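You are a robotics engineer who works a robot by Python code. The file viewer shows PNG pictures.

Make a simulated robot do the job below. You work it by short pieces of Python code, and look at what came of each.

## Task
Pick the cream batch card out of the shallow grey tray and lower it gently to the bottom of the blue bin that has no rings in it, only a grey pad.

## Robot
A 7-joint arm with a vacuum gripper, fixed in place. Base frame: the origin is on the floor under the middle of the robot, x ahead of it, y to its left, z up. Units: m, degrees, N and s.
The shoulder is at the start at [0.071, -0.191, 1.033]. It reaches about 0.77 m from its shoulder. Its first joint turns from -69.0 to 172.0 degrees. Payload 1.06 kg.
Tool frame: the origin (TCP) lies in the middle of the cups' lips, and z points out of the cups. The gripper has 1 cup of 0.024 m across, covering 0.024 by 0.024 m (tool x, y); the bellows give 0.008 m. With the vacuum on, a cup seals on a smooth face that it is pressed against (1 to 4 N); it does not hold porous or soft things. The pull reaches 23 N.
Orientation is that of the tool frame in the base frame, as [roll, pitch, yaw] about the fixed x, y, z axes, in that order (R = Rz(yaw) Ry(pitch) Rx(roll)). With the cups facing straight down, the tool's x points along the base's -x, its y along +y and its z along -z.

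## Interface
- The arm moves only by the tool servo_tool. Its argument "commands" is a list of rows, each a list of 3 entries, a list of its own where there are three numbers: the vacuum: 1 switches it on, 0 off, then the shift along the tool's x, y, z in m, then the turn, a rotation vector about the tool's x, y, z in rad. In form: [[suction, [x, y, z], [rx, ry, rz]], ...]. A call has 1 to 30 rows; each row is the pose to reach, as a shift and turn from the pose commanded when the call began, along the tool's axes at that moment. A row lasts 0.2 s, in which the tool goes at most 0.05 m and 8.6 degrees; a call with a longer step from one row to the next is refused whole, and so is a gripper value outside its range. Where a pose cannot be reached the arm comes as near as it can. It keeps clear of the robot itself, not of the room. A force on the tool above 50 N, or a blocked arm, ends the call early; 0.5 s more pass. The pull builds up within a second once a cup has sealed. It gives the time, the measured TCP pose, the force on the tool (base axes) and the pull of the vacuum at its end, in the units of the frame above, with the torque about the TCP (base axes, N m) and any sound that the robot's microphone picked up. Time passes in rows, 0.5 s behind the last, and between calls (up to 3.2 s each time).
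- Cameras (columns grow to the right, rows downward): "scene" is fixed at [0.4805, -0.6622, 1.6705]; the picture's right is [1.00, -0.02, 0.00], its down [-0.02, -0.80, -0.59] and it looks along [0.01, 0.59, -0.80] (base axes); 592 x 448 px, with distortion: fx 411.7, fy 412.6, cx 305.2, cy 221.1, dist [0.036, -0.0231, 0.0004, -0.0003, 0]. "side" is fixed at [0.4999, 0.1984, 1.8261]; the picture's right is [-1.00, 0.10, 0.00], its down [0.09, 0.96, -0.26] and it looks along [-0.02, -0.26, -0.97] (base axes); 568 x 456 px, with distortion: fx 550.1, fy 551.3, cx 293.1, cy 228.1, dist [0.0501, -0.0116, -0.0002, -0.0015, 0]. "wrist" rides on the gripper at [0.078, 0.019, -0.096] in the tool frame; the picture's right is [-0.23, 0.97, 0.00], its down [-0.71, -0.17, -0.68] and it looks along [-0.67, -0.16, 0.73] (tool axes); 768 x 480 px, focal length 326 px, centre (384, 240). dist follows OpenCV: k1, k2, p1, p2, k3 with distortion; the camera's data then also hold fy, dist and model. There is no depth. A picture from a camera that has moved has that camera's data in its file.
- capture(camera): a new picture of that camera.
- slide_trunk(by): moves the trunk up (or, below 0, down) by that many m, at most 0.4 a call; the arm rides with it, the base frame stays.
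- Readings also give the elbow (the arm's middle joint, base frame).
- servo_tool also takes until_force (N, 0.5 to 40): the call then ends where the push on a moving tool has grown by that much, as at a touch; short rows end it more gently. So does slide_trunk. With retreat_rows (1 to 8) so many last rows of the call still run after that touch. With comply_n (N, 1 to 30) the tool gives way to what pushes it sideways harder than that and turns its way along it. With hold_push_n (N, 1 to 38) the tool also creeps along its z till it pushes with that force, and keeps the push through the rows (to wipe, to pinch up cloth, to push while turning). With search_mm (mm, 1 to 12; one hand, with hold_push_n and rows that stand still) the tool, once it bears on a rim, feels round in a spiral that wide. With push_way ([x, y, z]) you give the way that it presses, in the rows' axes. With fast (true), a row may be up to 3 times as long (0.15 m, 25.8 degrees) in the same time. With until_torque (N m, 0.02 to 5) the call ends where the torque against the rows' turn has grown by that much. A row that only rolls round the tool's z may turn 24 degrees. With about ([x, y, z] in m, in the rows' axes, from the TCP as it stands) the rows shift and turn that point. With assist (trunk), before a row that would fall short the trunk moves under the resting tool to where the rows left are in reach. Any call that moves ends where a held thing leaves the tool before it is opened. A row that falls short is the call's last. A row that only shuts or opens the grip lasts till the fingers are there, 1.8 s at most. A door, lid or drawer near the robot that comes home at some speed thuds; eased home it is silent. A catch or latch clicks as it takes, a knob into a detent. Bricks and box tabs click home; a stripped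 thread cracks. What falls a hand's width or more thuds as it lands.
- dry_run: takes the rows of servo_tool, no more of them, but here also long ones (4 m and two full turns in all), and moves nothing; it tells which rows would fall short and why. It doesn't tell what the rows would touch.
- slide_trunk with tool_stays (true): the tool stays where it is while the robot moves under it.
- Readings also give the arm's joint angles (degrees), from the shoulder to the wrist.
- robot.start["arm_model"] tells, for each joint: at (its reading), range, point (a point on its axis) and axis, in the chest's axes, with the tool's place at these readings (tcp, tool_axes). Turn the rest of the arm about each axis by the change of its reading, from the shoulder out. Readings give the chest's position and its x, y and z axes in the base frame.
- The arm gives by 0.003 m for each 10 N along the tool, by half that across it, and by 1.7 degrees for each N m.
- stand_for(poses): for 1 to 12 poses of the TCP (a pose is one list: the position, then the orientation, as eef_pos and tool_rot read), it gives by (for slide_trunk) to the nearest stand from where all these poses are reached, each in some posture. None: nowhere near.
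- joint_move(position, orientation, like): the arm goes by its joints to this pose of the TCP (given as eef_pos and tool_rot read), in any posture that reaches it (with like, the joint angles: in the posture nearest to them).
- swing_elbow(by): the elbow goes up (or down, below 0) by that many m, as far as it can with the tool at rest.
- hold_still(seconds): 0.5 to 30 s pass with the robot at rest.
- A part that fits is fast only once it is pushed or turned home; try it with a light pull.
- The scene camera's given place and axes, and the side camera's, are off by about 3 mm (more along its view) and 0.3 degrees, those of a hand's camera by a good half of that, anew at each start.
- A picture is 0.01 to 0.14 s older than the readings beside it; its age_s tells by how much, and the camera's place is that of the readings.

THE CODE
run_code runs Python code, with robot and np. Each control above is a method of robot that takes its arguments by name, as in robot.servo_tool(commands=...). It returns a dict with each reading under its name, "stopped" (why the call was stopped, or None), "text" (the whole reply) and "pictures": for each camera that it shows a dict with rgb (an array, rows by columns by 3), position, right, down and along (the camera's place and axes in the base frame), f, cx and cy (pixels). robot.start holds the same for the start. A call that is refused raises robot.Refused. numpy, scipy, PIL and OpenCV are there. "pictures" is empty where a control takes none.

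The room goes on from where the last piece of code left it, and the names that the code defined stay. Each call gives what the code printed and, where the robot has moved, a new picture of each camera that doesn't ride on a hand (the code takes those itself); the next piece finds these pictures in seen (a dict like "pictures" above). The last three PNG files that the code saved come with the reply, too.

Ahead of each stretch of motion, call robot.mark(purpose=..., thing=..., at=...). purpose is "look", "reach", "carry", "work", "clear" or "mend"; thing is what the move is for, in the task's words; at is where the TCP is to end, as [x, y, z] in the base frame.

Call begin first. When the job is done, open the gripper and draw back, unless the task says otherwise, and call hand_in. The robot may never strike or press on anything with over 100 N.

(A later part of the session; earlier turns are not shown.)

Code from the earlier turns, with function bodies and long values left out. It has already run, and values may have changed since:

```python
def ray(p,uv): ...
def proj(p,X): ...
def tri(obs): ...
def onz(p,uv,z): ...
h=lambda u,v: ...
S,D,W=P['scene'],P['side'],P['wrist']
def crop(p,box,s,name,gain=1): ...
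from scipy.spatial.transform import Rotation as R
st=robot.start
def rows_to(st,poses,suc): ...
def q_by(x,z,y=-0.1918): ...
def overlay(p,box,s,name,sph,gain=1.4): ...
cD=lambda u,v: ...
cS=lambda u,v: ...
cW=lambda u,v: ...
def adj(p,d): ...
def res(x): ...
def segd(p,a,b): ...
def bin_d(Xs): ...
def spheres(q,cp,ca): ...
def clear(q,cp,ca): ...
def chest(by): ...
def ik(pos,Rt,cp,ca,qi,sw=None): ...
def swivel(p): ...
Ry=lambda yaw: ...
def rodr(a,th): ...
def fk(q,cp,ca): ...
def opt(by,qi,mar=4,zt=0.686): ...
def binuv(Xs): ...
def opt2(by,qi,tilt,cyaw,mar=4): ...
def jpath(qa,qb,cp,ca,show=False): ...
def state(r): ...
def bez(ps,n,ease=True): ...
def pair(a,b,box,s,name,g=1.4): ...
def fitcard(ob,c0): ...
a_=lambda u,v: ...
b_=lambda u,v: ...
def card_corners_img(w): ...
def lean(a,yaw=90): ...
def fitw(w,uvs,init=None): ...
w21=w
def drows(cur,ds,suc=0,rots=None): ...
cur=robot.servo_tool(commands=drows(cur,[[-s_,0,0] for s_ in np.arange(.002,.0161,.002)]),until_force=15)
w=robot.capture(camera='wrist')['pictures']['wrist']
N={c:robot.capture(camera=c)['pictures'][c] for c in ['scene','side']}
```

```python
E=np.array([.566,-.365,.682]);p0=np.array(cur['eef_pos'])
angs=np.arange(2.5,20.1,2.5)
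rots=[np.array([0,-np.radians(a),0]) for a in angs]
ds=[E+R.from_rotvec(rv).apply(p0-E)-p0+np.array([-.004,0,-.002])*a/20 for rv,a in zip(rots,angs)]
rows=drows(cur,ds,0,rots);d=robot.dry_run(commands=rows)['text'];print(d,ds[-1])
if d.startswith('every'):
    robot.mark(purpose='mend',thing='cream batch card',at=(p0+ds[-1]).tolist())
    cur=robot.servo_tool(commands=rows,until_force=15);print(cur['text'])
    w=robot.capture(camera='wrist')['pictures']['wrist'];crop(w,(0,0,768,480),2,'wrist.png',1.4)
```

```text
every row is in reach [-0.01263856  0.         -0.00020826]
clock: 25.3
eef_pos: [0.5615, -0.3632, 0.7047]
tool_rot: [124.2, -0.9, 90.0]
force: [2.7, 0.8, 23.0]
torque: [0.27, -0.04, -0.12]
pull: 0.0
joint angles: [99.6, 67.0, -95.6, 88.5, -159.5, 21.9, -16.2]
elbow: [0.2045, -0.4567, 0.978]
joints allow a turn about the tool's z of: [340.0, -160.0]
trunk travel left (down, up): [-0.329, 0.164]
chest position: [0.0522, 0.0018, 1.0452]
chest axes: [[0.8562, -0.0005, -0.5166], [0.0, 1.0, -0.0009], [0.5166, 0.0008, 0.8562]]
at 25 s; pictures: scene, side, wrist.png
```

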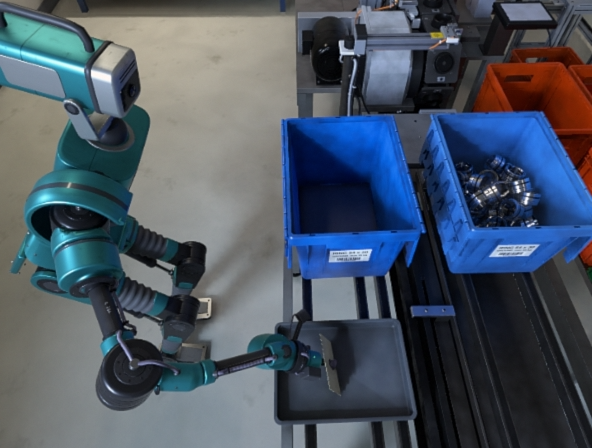

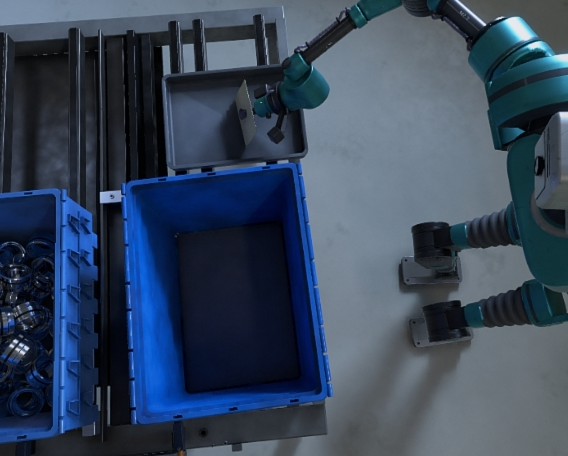

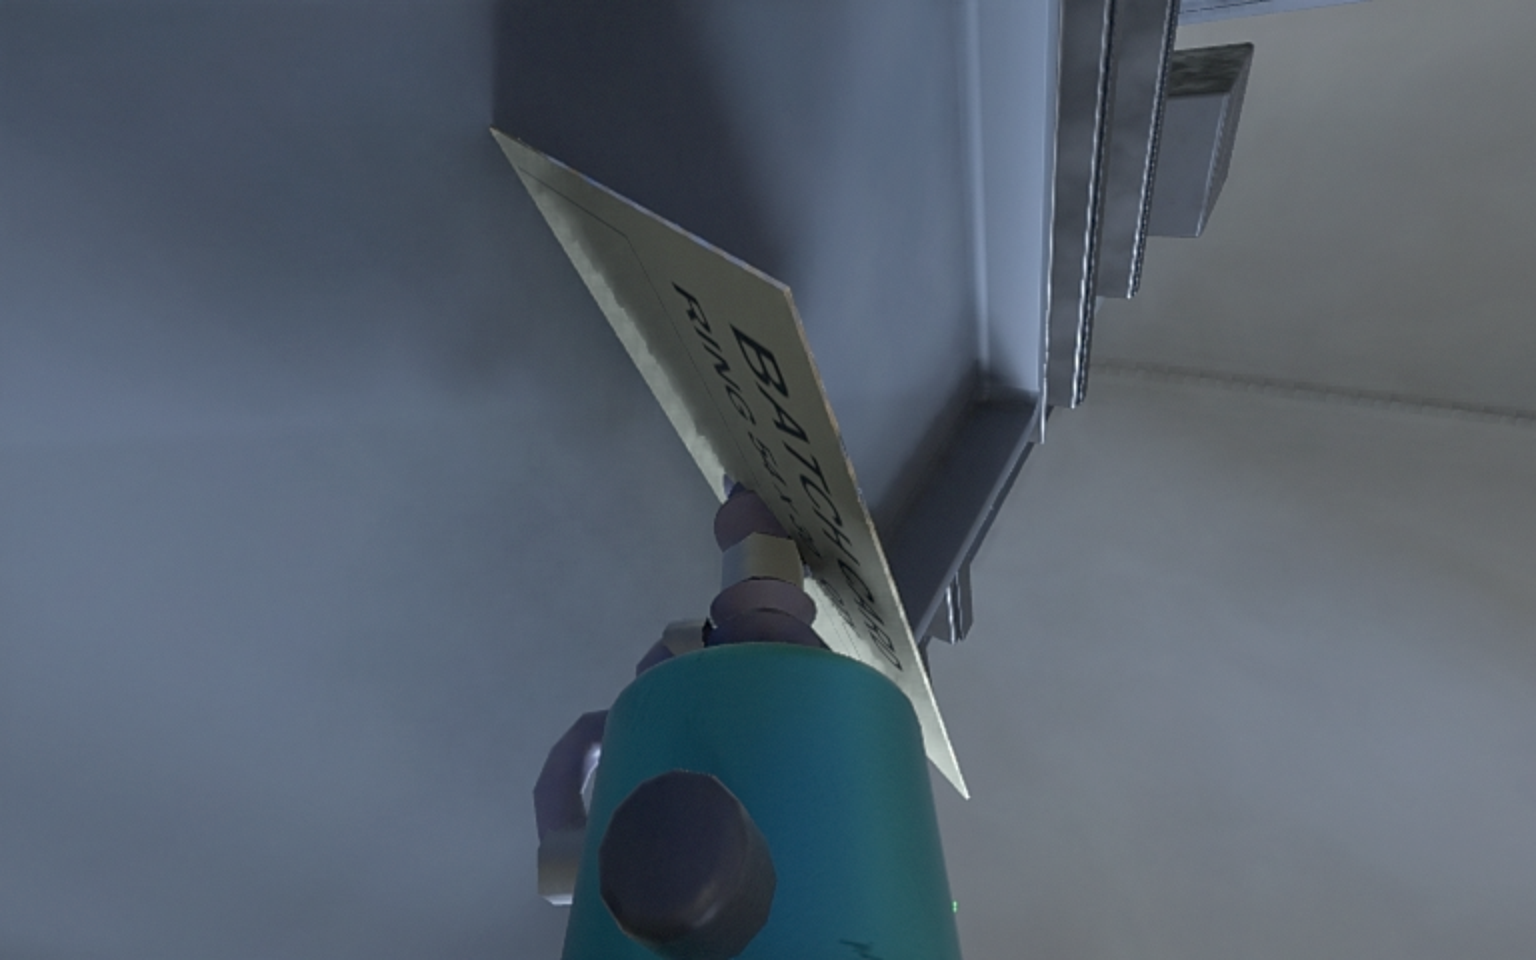

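```python
c_,Rc=fitw(w,[(w,'-+',h(489,128)),(w,'++',h(784,292)),(w,'+-',h(968,800))],[0,-115,5])
G,p,tcp,Rt=spheres(np.array(cur['joint angles']),cur['chest position'],cur['chest axes'])
for k in ['wrist','tool','cam']:print(k,np.round(G[k][0],3),G[k][1])
N={c:robot.capture(camera=c)['pictures'][c] for c in ['scene','side']}
crop(N['side'],(215,50,335,160),8,'b.png',1.8);crop(w,(330,215,450,325),7,'a.png',2.2);crop(N['scene'],(240,295,370,410),8,'c.png',1.6)
```

```text
centre [ 0.5458 -0.3668  0.7136] rv [   7.6 -112.5    5. ] n [-0.914 -0.124 -0.386] rel tilt 57.3 axis h 0.0211 pivot in card [ 0.0032  0.0036 -0.    ] res 0.0
n in tool [-0.13  -0.831 -0.541] long axis in tool [ 0.991 -0.087 -0.103]
-+ [ 0.5517 -0.3023  0.6789]
++ [ 0.5229 -0.3063  0.7484]
+- [ 0.5398 -0.4312  0.7483]
-- [ 0.5687 -0.4272  0.6787]
wrist [[ 0.426 -0.373  0.833]
 [ 0.41  -0.364  0.809]
 [ 0.397 -0.357  0.79 ]] [0.036 0.036 0.036]
tool [[ 0.438 -0.364  0.791]
 [ 0.471 -0.364  0.768]
 [ 0.5   -0.396  0.748]] [0.035 0.035 0.025]
cam [[ 0.485 -0.276  0.785]] [0.022]
at 25 s; pictures: b.png, a.png, c.png
```

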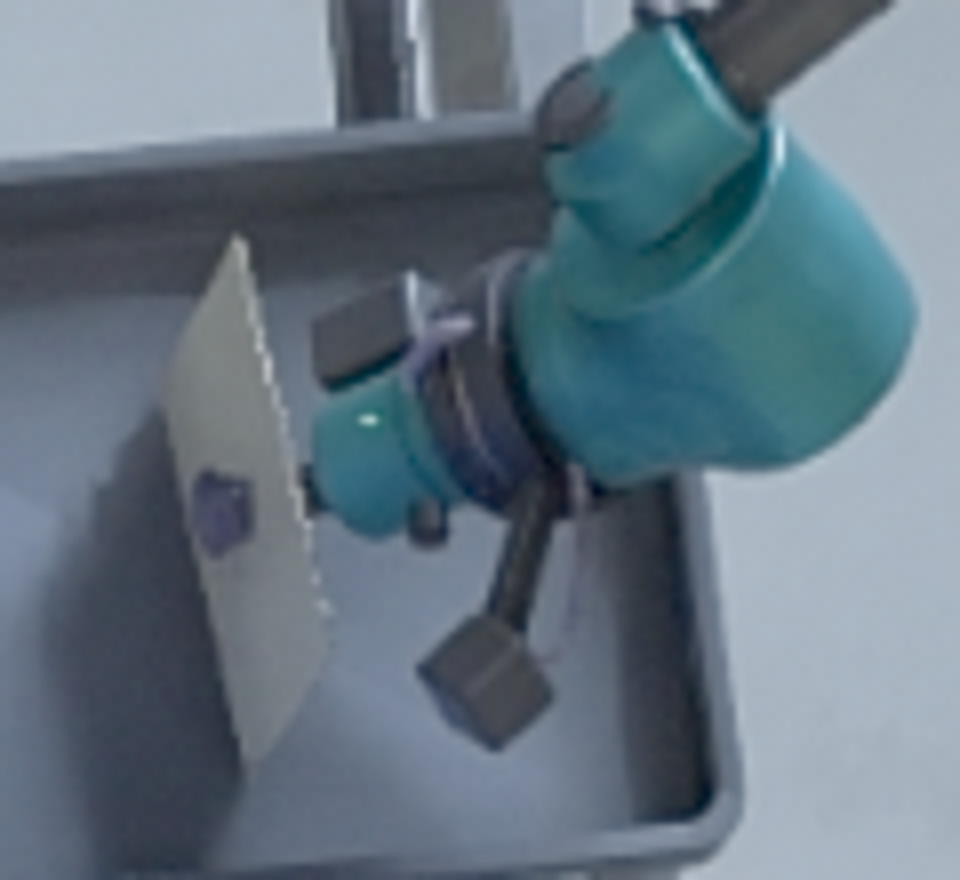

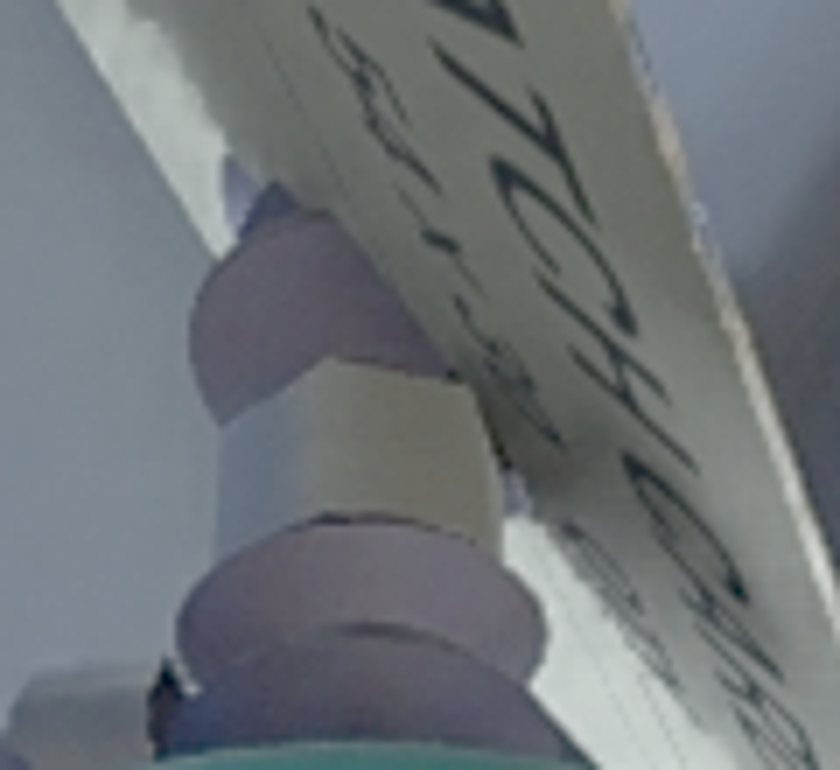

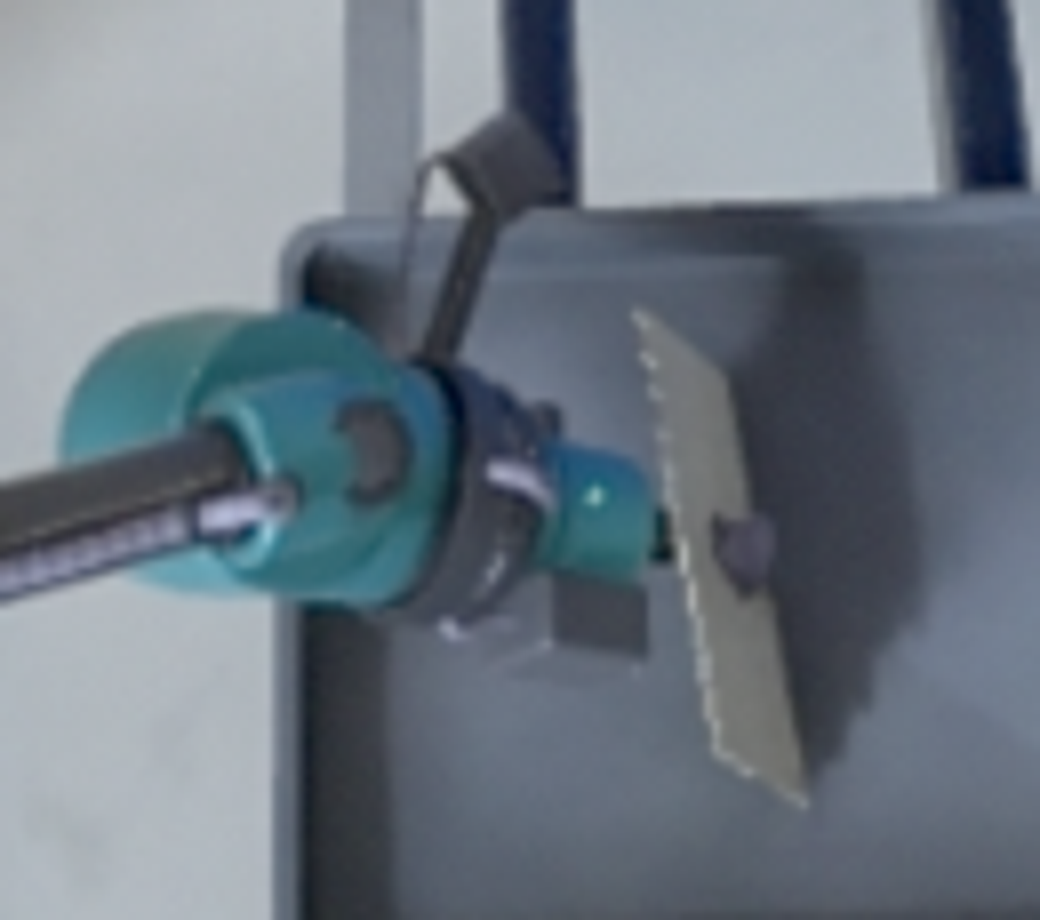

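```python
ds=[np.array([-.014,0,-.007])*t for t in np.linspace(0,1,9)[1:]]
rows=drows(cur,ds);d=robot.dry_run(commands=rows)['text'];print(d)
if d.startswith('every'):
    robot.mark(purpose='mend',thing='cream batch card',at=(np.array(cur['eef_pos'])+ds[-1]).tolist())
    cur=robot.servo_tool(commands=rows,until_force=18);print(cur['text'])
    w=robot.capture(camera='wrist')['pictures']['wrist'];crop(w,(0,0,768,480),2,'wrist.png',1.4)
```

```text
every row is in reach
clock: 27.5
eef_pos: [0.5539, -0.3637, 0.7075]
tool_rot: [122.7, -1.1, 90.2]
force: [1.5, 1.9, 10.3]
torque: [-0.11, -0.08, -0.05]
pull: 0.1
joint angles: [86.2, 69.2, -79.4, 90.6, -159.3, 22.2, -22.1]
elbow: [0.1815, -0.4626, 0.9619]
joints allow a turn about the tool's z of: [340.0, -160.0]
trunk travel left (down, up): [-0.33, 0.163]
chest position: [0.0524, 0.0012, 1.0459]
chest axes: [[0.8563, -0.0004, -0.5165], [0.0, 1.0, -0.0007], [0.5165, 0.0006, 0.8563]]
stops so far: 1, the hardest at 62 N
stopped in row 8: the force on the tool passed its limit at 62 N (the readings are from after the stop); the commanded pose is now the measured one
at 28 s; hardest force stop 62 N; pictures: scene, side, wrist.png
```

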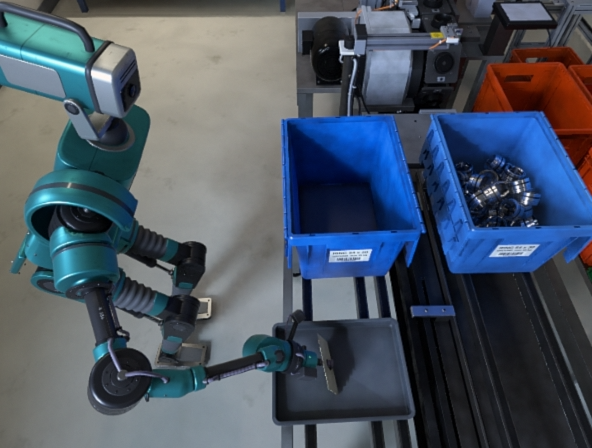

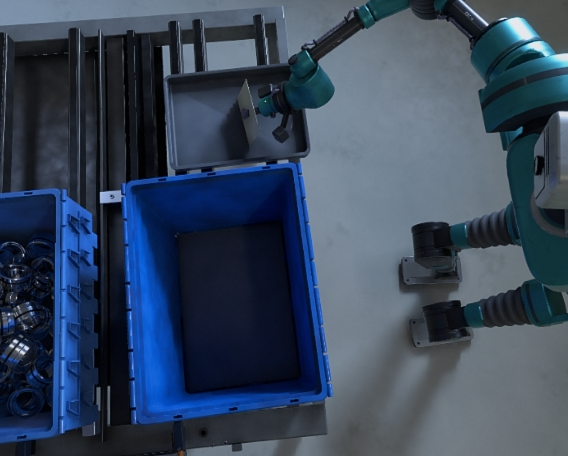

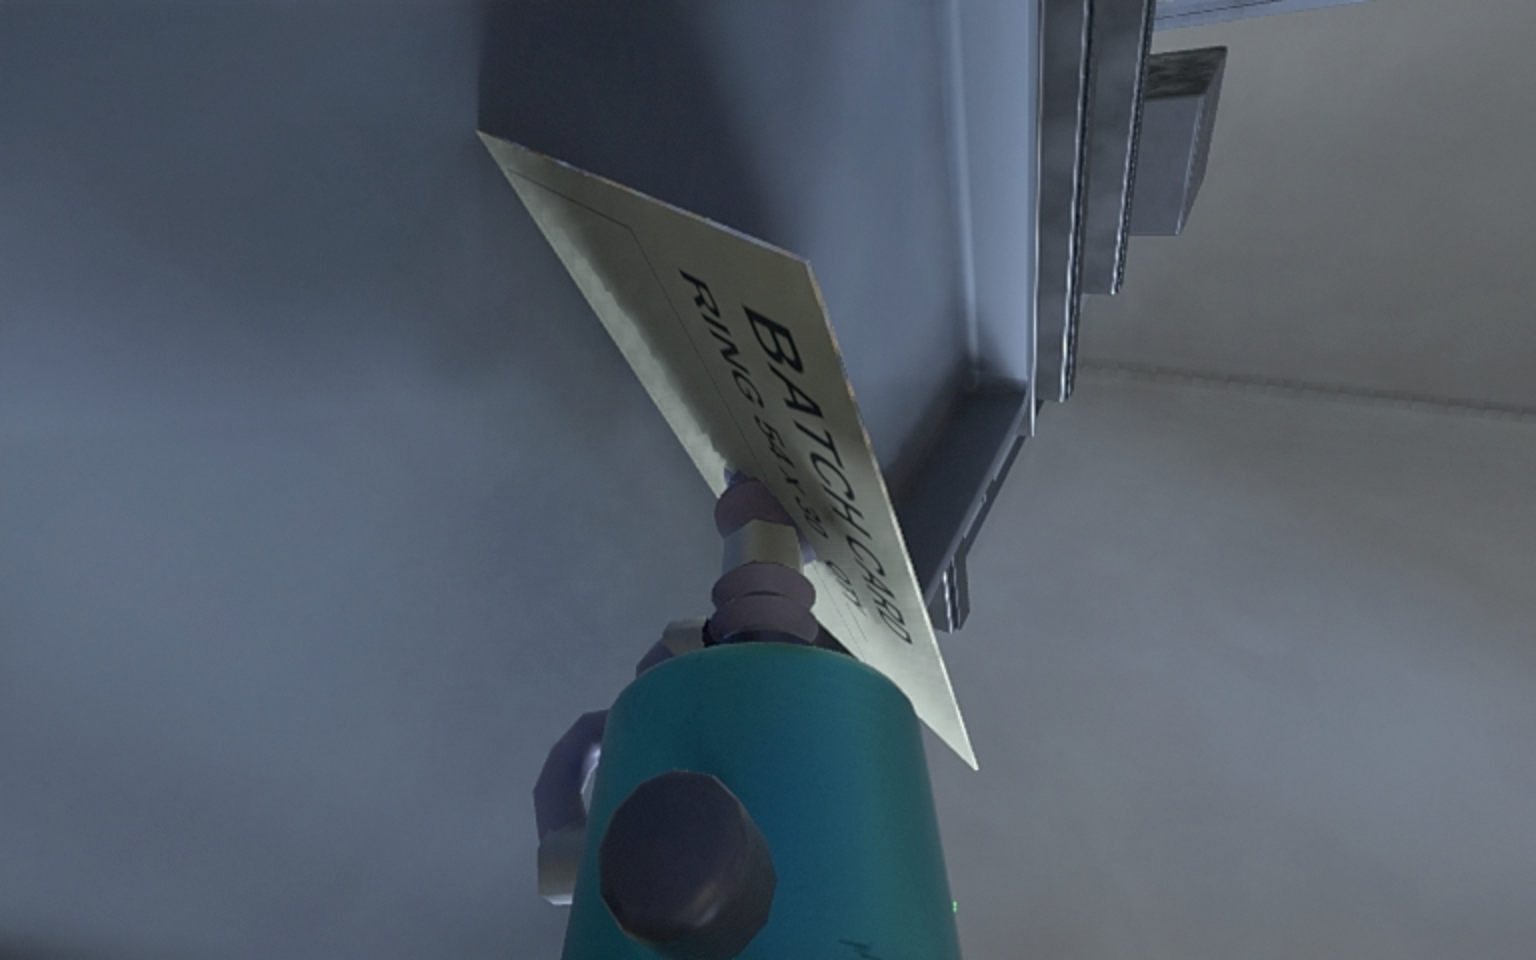

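```python
c_,Rc=fitw(w,[(w,'-+',h(476,131)),(w,'++',h(804,264)),(w,'+-',h(977,770))],[0,-110,5])
N={c:robot.capture(camera=c)['pictures'][c] for c in ['scene','side']}
pair(D,N['side'],(150,50,320,180),5,'b.png',1.6);crop(w,(330,215,450,325),7,'a.png',2.2);crop(N['scene'],(290,320,360,400),12,'c.png',1.8)
```

```text
centre [ 0.5408 -0.3658  0.7142] rv [   8.8 -110.4    5.9] n [-0.924 -0.146 -0.354] rel tilt 54.0 axis h 0.0171 pivot in card [ 0.0027  0.0021 -0.    ] res 0.0
n in tool [-0.149 -0.795 -0.588] long axis in tool [ 0.988 -0.097 -0.12 ]
-+ [ 0.5441 -0.3014  0.6791]
++ [ 0.5177 -0.3057  0.7496]
+- [ 0.5375 -0.4302  0.7494]
-- [ 0.5638 -0.4259  0.6788]
at 28 s; pictures: b.png, a.png, c.png
```

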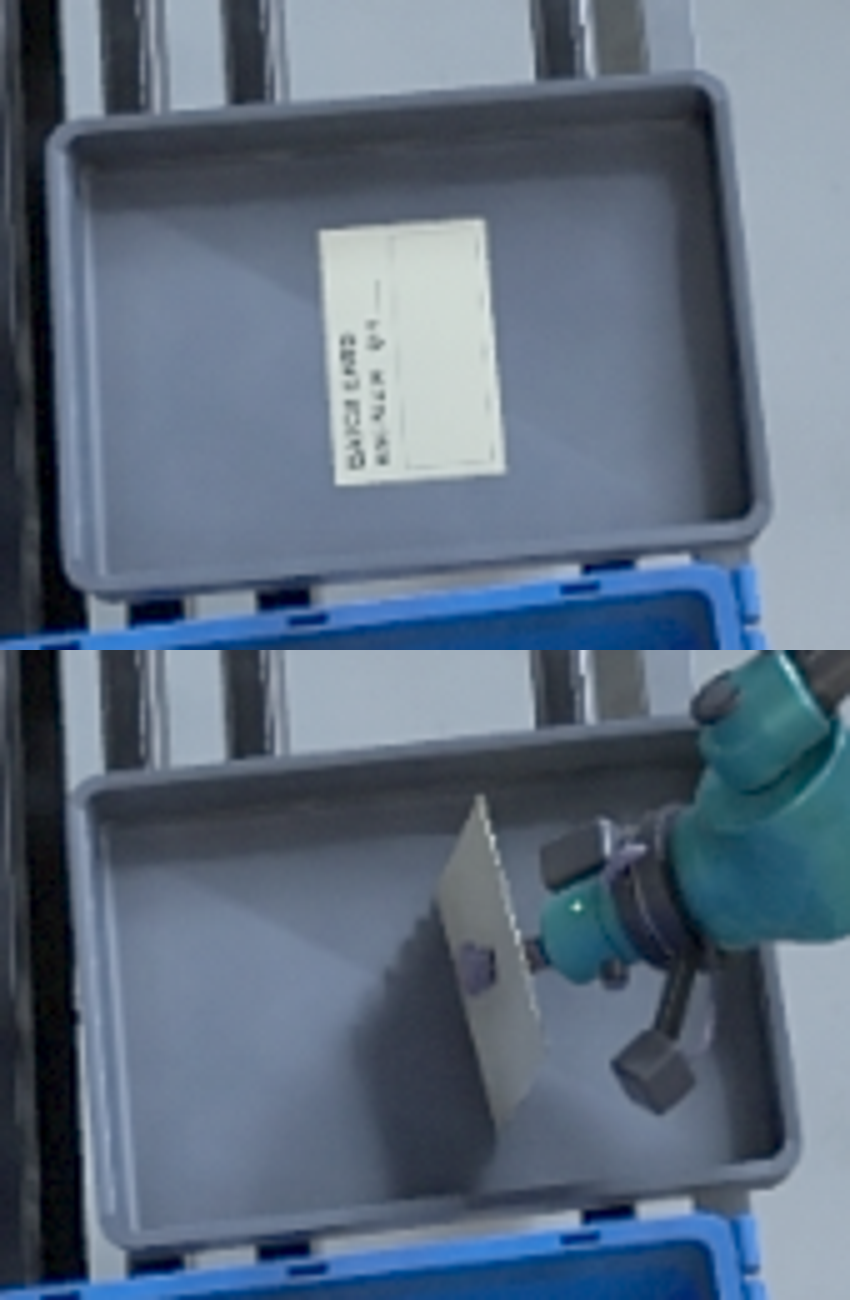

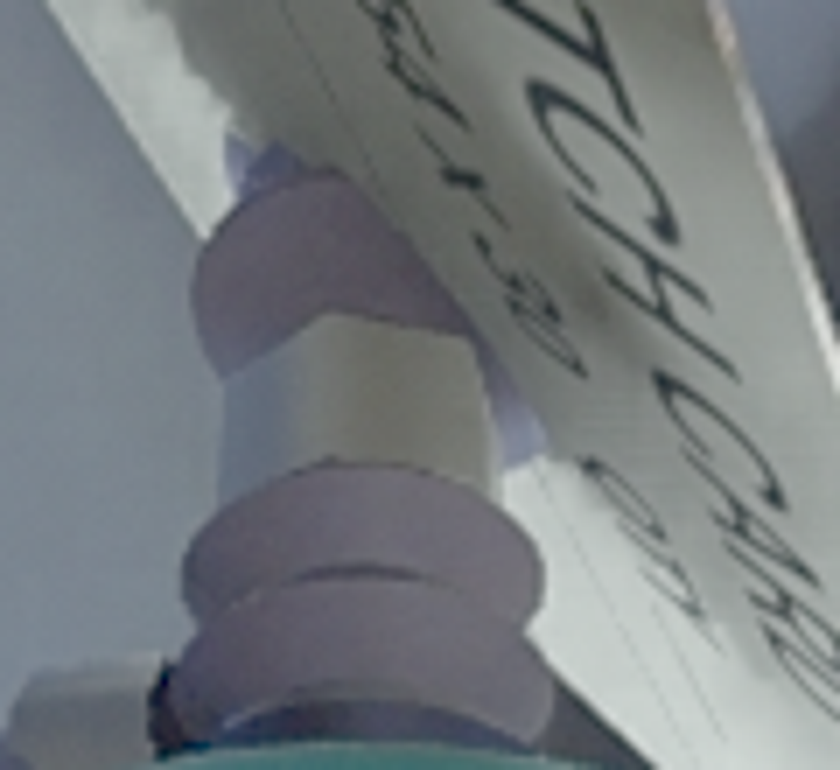

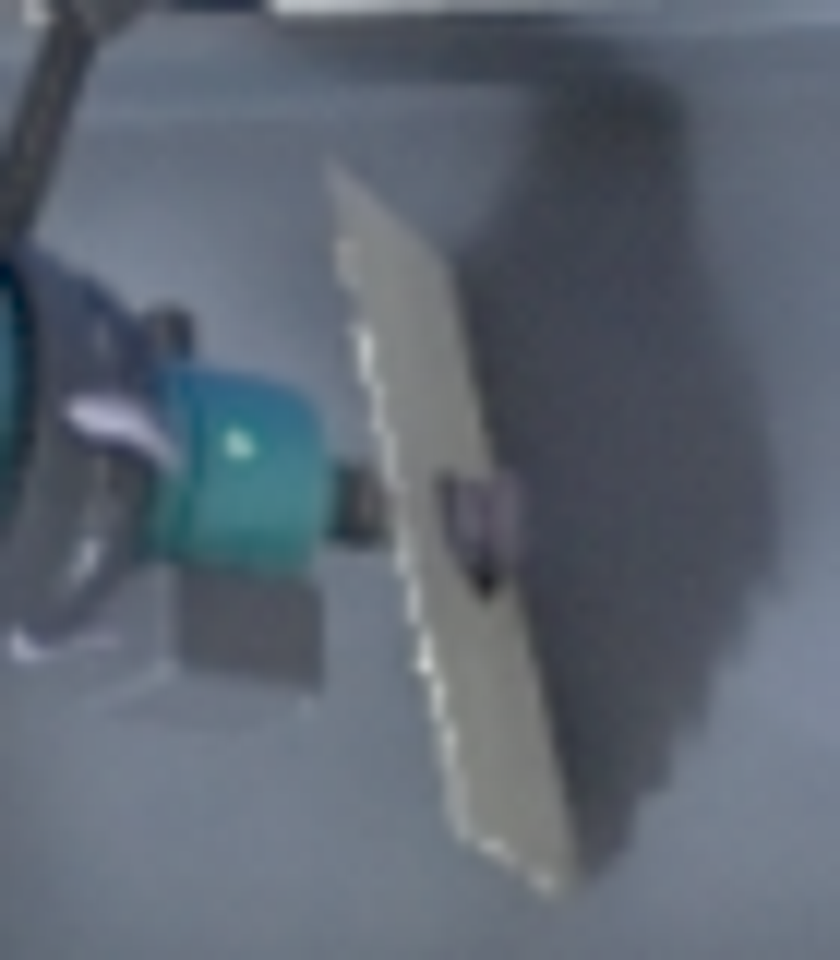

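```python
p0=np.array(cur['eef_pos']);p1=np.array([.575,-.364,.726])
robot.mark(purpose='mend',thing='cream batch card',at=[.595,-.364,.70])
rows=rows_to(cur,[(p0+(p1-p0)*np.array([t,t,min(1,2*t)]),lean(57-22*t)) for t in np.linspace(0,1,6)[1:]],0)
d=robot.dry_run(commands=rows)['text'];print(d)
WS=[w]
if d.startswith('every'):
    cur=robot.servo_tool(commands=rows);print(cur['text'])
    w=robot.capture(camera='wrist')['pictures']['wrist'];WS.append(w);crop(w,(0,0,768,480),2,'wrist.png',1.2)
```

```text
every row is in reach
clock: 28.9
eef_pos: [0.5739, -0.364, 0.721]
tool_rot: [145.8, 0.2, 89.9]
force: [-0.8, 0.9, 0.2]
torque: [-0.02, -0.04, 0.01]
pull: 0.1
joint angles: [105.9, 62.5, -97.1, 73.9, -103.3, 35.3, -69.9]
elbow: [0.2304, -0.4452, 0.9879]
joints allow a turn about the tool's z of: [240.0, -100.0]
trunk travel left (down, up): [-0.33, 0.163]
chest position: [0.053, 0.0009, 1.0446]
chest axes: [[0.8561, 0.0, -0.5169], [0.0, 1.0, 0.0], [0.5169, 0.0, 0.8561]]
stops so far: 1, the hardest at 62 N
at 29 s; pictures: scene, side, wrist.png
```

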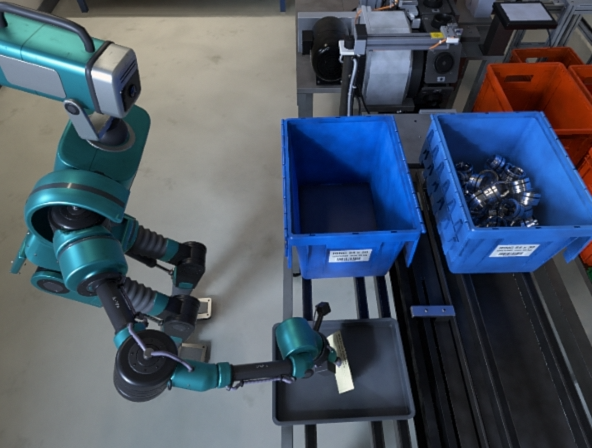

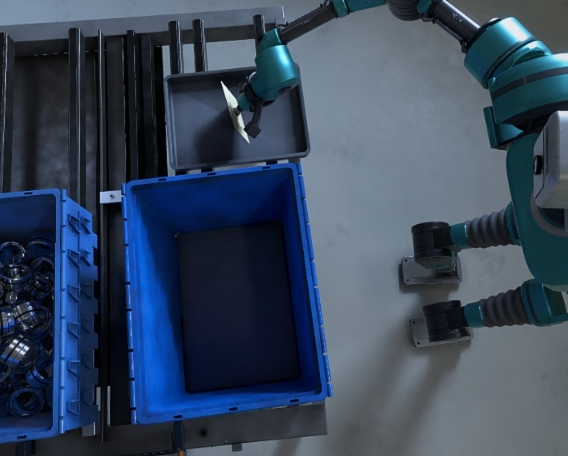

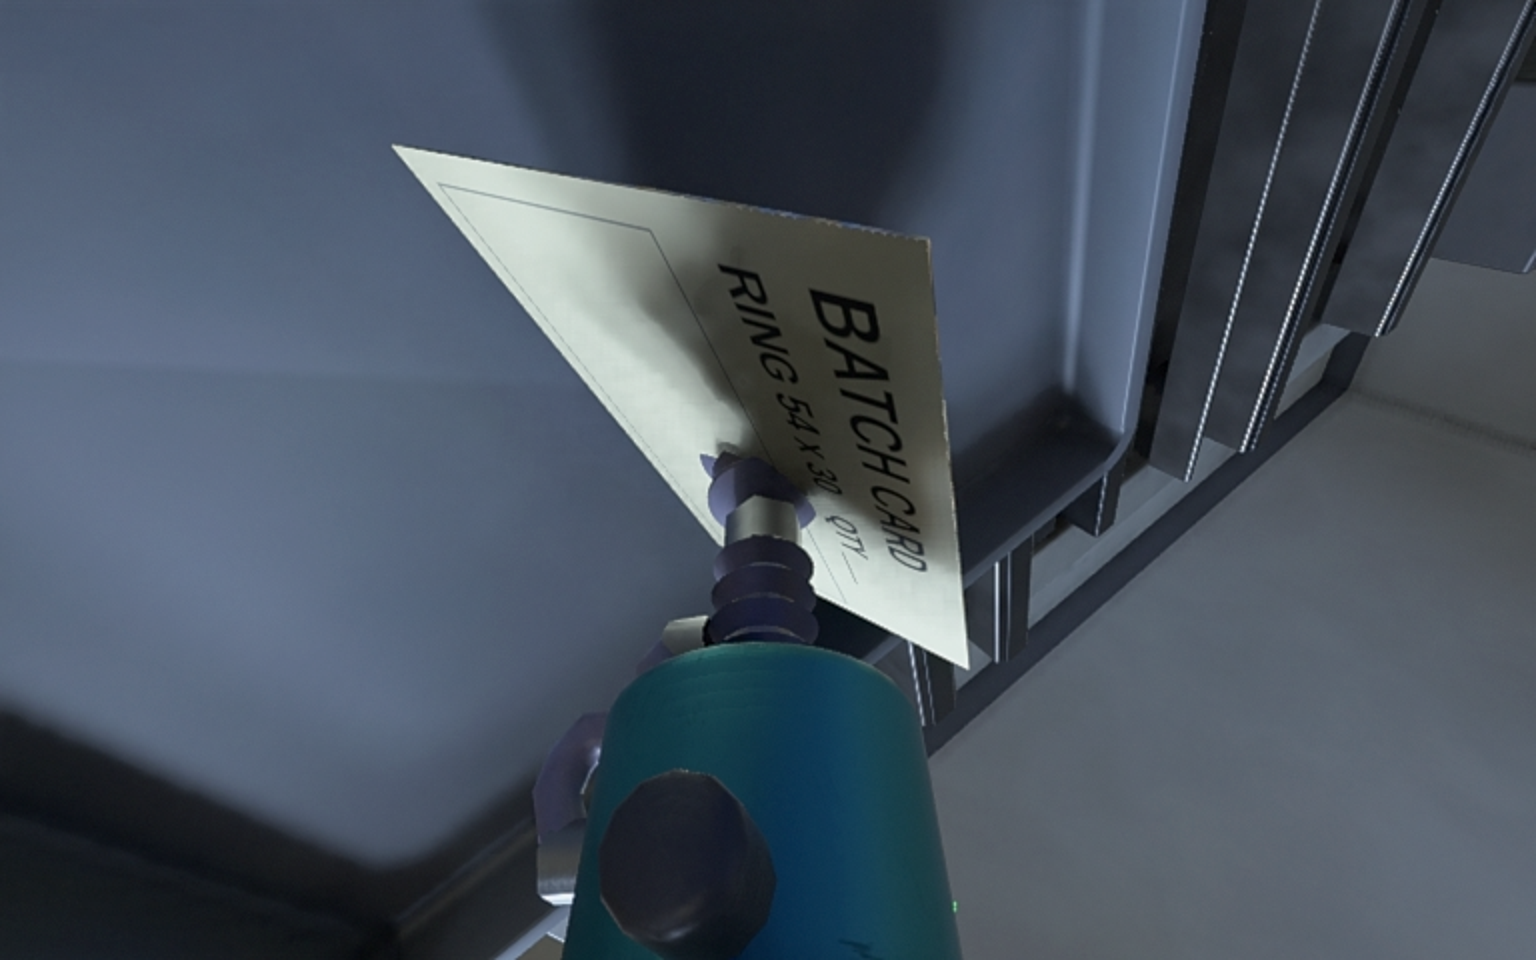

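```python
c_,Rc=fitw(w,[(w,'-+',h(391,145)),(w,'++',h(928,240)),(w,'+-',h(969,669))],[15,-70,5])
p0=np.array(cur['eef_pos']);p1=np.array([.597,-.364,.705]);p2=np.array([.607,-.364,.692])
robot.mark(purpose='mend',thing='cream batch card',at=p2.tolist())
rows=rows_to(cur,[(p0+(p1-p0)*t,lean(35)) for t in np.linspace(0,1,7)[1:]]+[(p1+(p2-p1)*t,lean(35)) for t in np.linspace(0,1,11)[1:]],0)
cur=robot.servo_tool(commands=rows,until_force=12);print(cur['text'])
w=robot.capture(camera='wrist')['pictures']['wrist'];WS.append(w);crop(w,(0,0,768,480),2,'wrist.png',1.2)
```

```text
centre [ 0.5667 -0.3651  0.7273] rv [ 16.1 -70.4   2.8] n [-0.922 -0.238  0.306] rel tilt 39.6 axis h 0.0115 pivot in card [0.0031 0.0016 0.    ] res 0.0
n in tool [-0.241 -0.59  -0.77 ] long axis in tool [ 0.964 -0.05  -0.263]
-+ [ 0.542  -0.3     0.7038]
++ [ 0.5676 -0.3086  0.7742]
+- [ 0.5913 -0.4302  0.7508]
-- [ 0.5657 -0.4216  0.6804]
clock: 32.7
eef_pos: [0.6057, -0.3654, 0.7026]
tool_rot: [145.5, 0.4, 89.8]
force: [-3.4, 0.8, 5.1]
torque: [-0.11, 0.25, -0.08]
pull: 0.0
joint angles: [102.3, 55.3, -95.4, 61.5, -97.4, 32.6, -78.0]
elbow: [0.2533, -0.4247, 0.9695]
joints allow a turn about the tool's z of: [250.0, -90.0]
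trunk travel left (down, up): [-0.33, 0.163]
chest position: [0.0528, -0.0007, 1.0459]
chest axes: [[0.8563, -0.0001, -0.5164], [0.0, 1.0, -0.0003], [0.5164, 0.0002, 0.8563]]
stops so far: 1, the hardest at 62 N
stopped in row 16: the force on the tool changed by as much as was asked; the commanded pose now lies on the row's line, as far along as the tool got
at 33 s; pictures: scene, side, wrist.png
```

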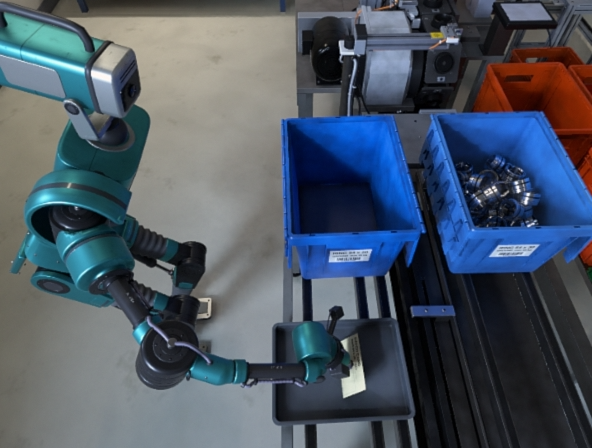

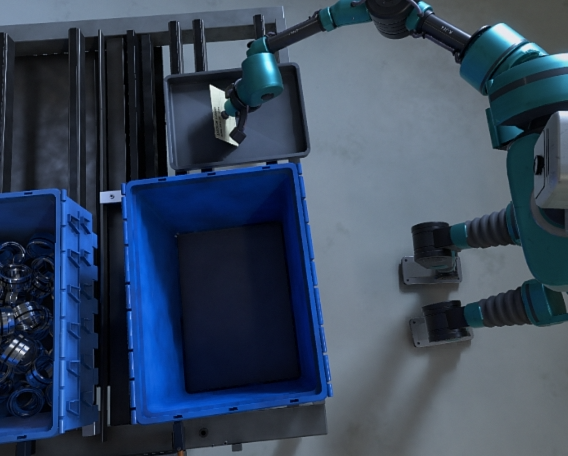

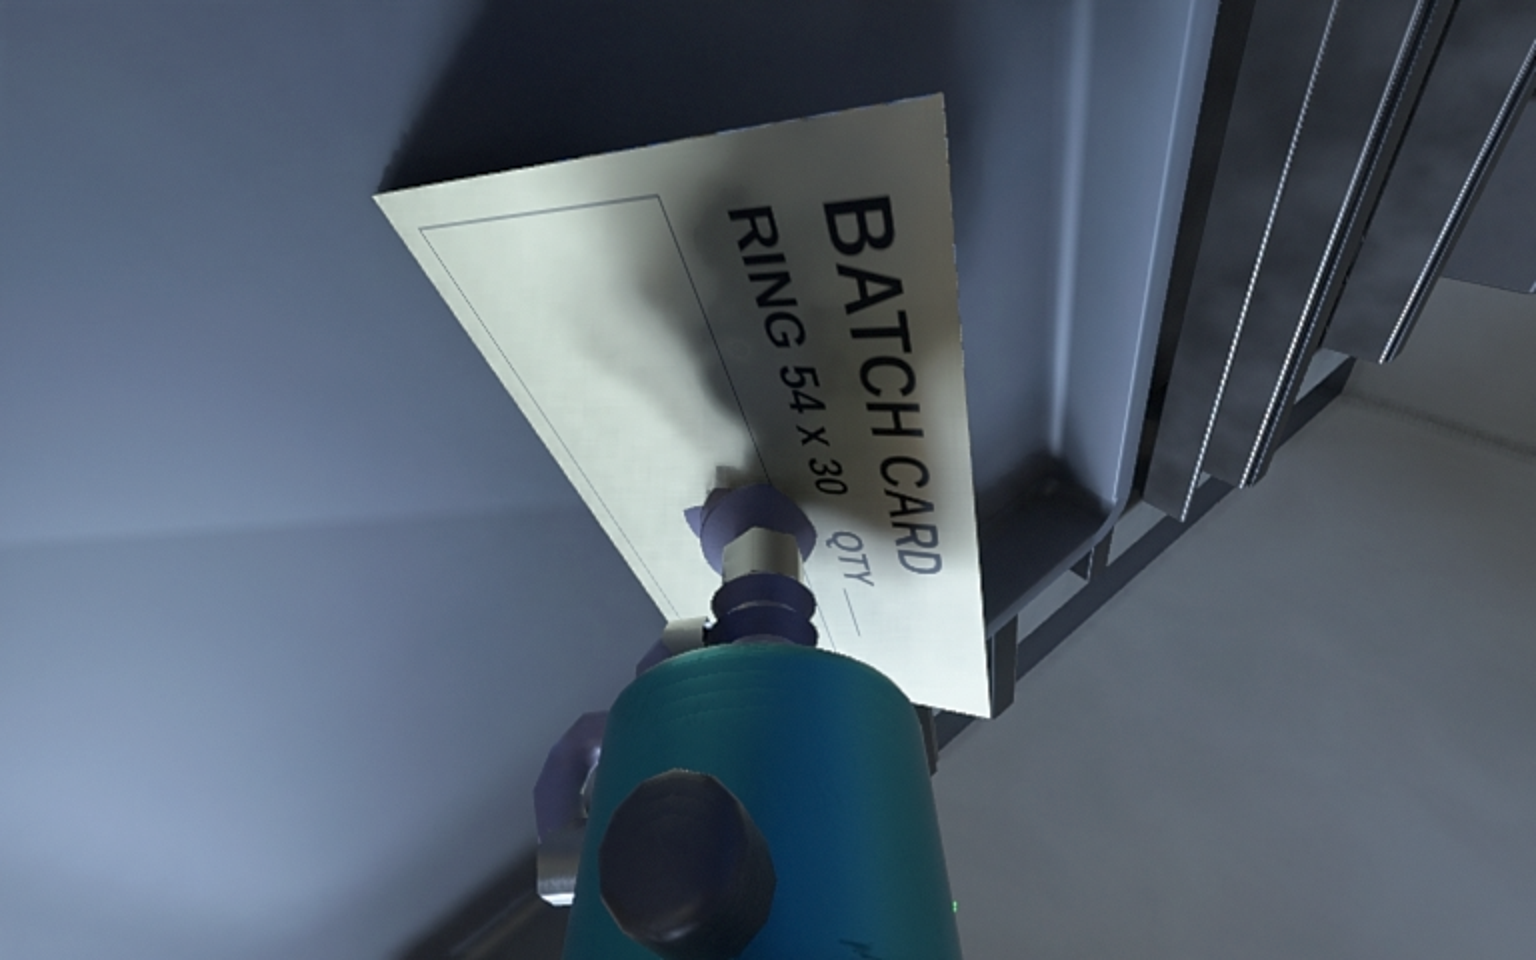

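```python
c_,Rc=fitw(w,[(w,'-+',h(372,196)),(w,'++',h(942,94)),(w,'+-',h(990,719))],[0,-55,5])
ds=[np.array([.004,0,-.009])*t for t in np.linspace(0,1,10)[1:]]
robot.mark(purpose='mend',thing='cream batch card',at=(np.array(cur['eef_pos'])+ds[-1]).tolist())
cur=robot.servo_tool(commands=drows(cur,ds),until_force=15);print(cur['text'])
w=robot.capture(camera='wrist')['pictures']['wrist'];WS.append(w);crop(w,(0,0,768,480),2,'wrist.png',1.2)
```

```text
centre [ 0.5931 -0.3676  0.7115] rv [  1.2 -54.8   2. ] n [-0.816 -0.033  0.577] rel tilt 20.4 axis h 0.0165 pivot in card [ 0.0058  0.0022 -0.    ] res 0.0
n in tool [-0.04  -0.346 -0.937] long axis in tool [ 0.999 -0.03  -0.031]
-+ [ 0.5689 -0.3055  0.6808]
++ [ 0.6123 -0.3038  0.7424]
+- [ 0.6173 -0.4297  0.7422]
-- [ 0.5738 -0.4314  0.6806]
clock: 34.9
eef_pos: [0.6088, -0.3661, 0.6984]
tool_rot: [145.7, 0.3, 89.9]
force: [-2.4, -0.8, 18.9]
torque: [-0.08, 0.69, 0.08]
pull: 0.1
joint angles: [101.5, 54.1, -94.7, 59.2, -95.6, 32.5, -80.4]
elbow: [0.2583, -0.4156, 0.9659]
joints allow a turn about the tool's z of: [250.0, -90.0]
trunk travel left (down, up): [-0.33, 0.163]
chest position: [0.0511, 0.0007, 1.0445]
chest axes: [[0.8569, -0.0004, -0.5156], [0.0, 1.0, -0.0007], [0.5156, 0.0006, 0.8569]]
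stops so far: 1, the hardest at 62 N
at 35 s; pictures: scene, side, wrist.png
```

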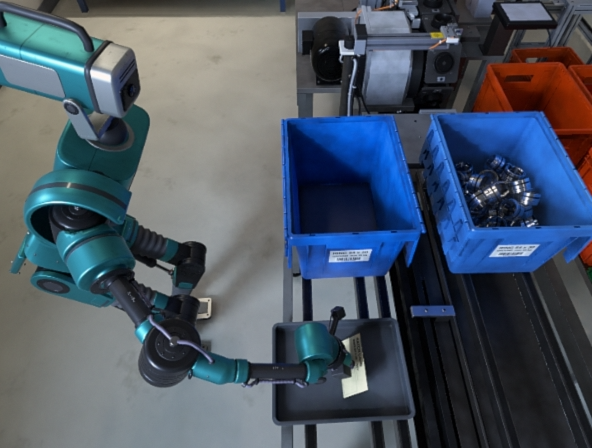

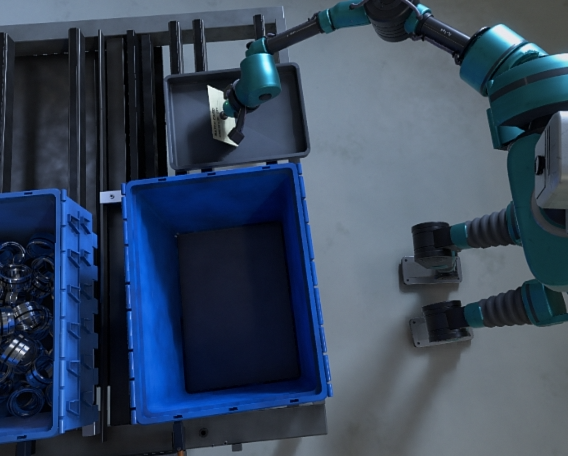

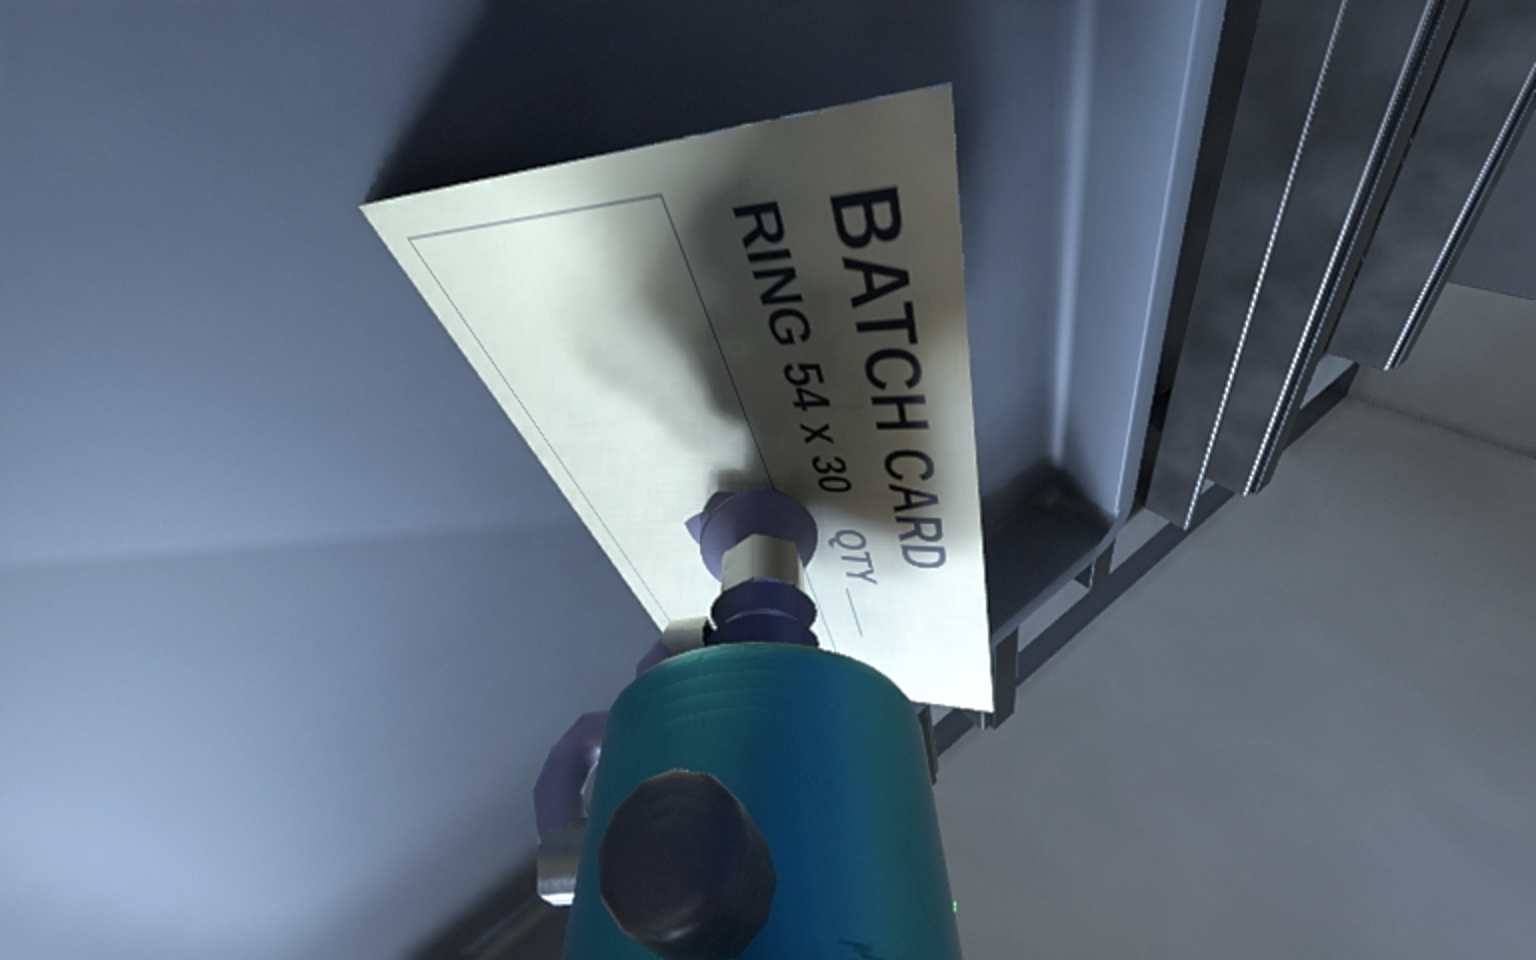

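```python
c_,Rc=fitw(w,[(w,'-+',h(358,206)),(w,'++',h(951,84)),(w,'+-',h(993,713))],[0,-55,5])
cur=robot.hold_still(seconds=10);print(cur['text'])
w=robot.capture(camera='wrist')['pictures']['wrist'];WS.append(w);crop(w,(0,0,768,480),2,'wrist.png',1.2)
```

```text
centre [ 0.5963 -0.3684  0.7091] rv [  1.2 -50.7   2.1] n [-0.773 -0.033  0.633] rel tilt 16.5 axis h 0.0173 pivot in card [0.0046 0.0023 0.    ] res 0.0
n in tool [-0.038 -0.282 -0.959] long axis in tool [ 0.999 -0.03  -0.031]
-+ [ 0.5699 -0.3063  0.6802]
++ [ 0.6176 -0.3046  0.7385]
+- [ 0.6227 -0.4305  0.7381]
-- [ 0.5749 -0.4322  0.6797]
clock: 44.9
eef_pos: [0.6091, -0.3655, 0.6992]
tool_rot: [145.6, 0.2, 89.7]
force: [0.0, 0.4, 16.5]
mean force: [-0.96, -0.25, 17.79]
torque: [-0.07, 0.62, -0.05]
pull: 0.2
joint angles: [101.5, 54.0, -94.7, 59.0, -95.5, 32.4, -80.3]
elbow: [0.2611, -0.4181, 0.9642]
trunk travel left (down, up): [-0.33, 0.163]
chest position: [0.0514, 0.0007, 1.0444]
chest axes: [[0.8567, -0.0004, -0.5158], [0.0, 1.0, -0.0007], [0.5158, 0.0006, 0.8567]]
stops so far: 1, the hardest at 62 N
at 45 s; pictures: scene, side, wrist.png
```

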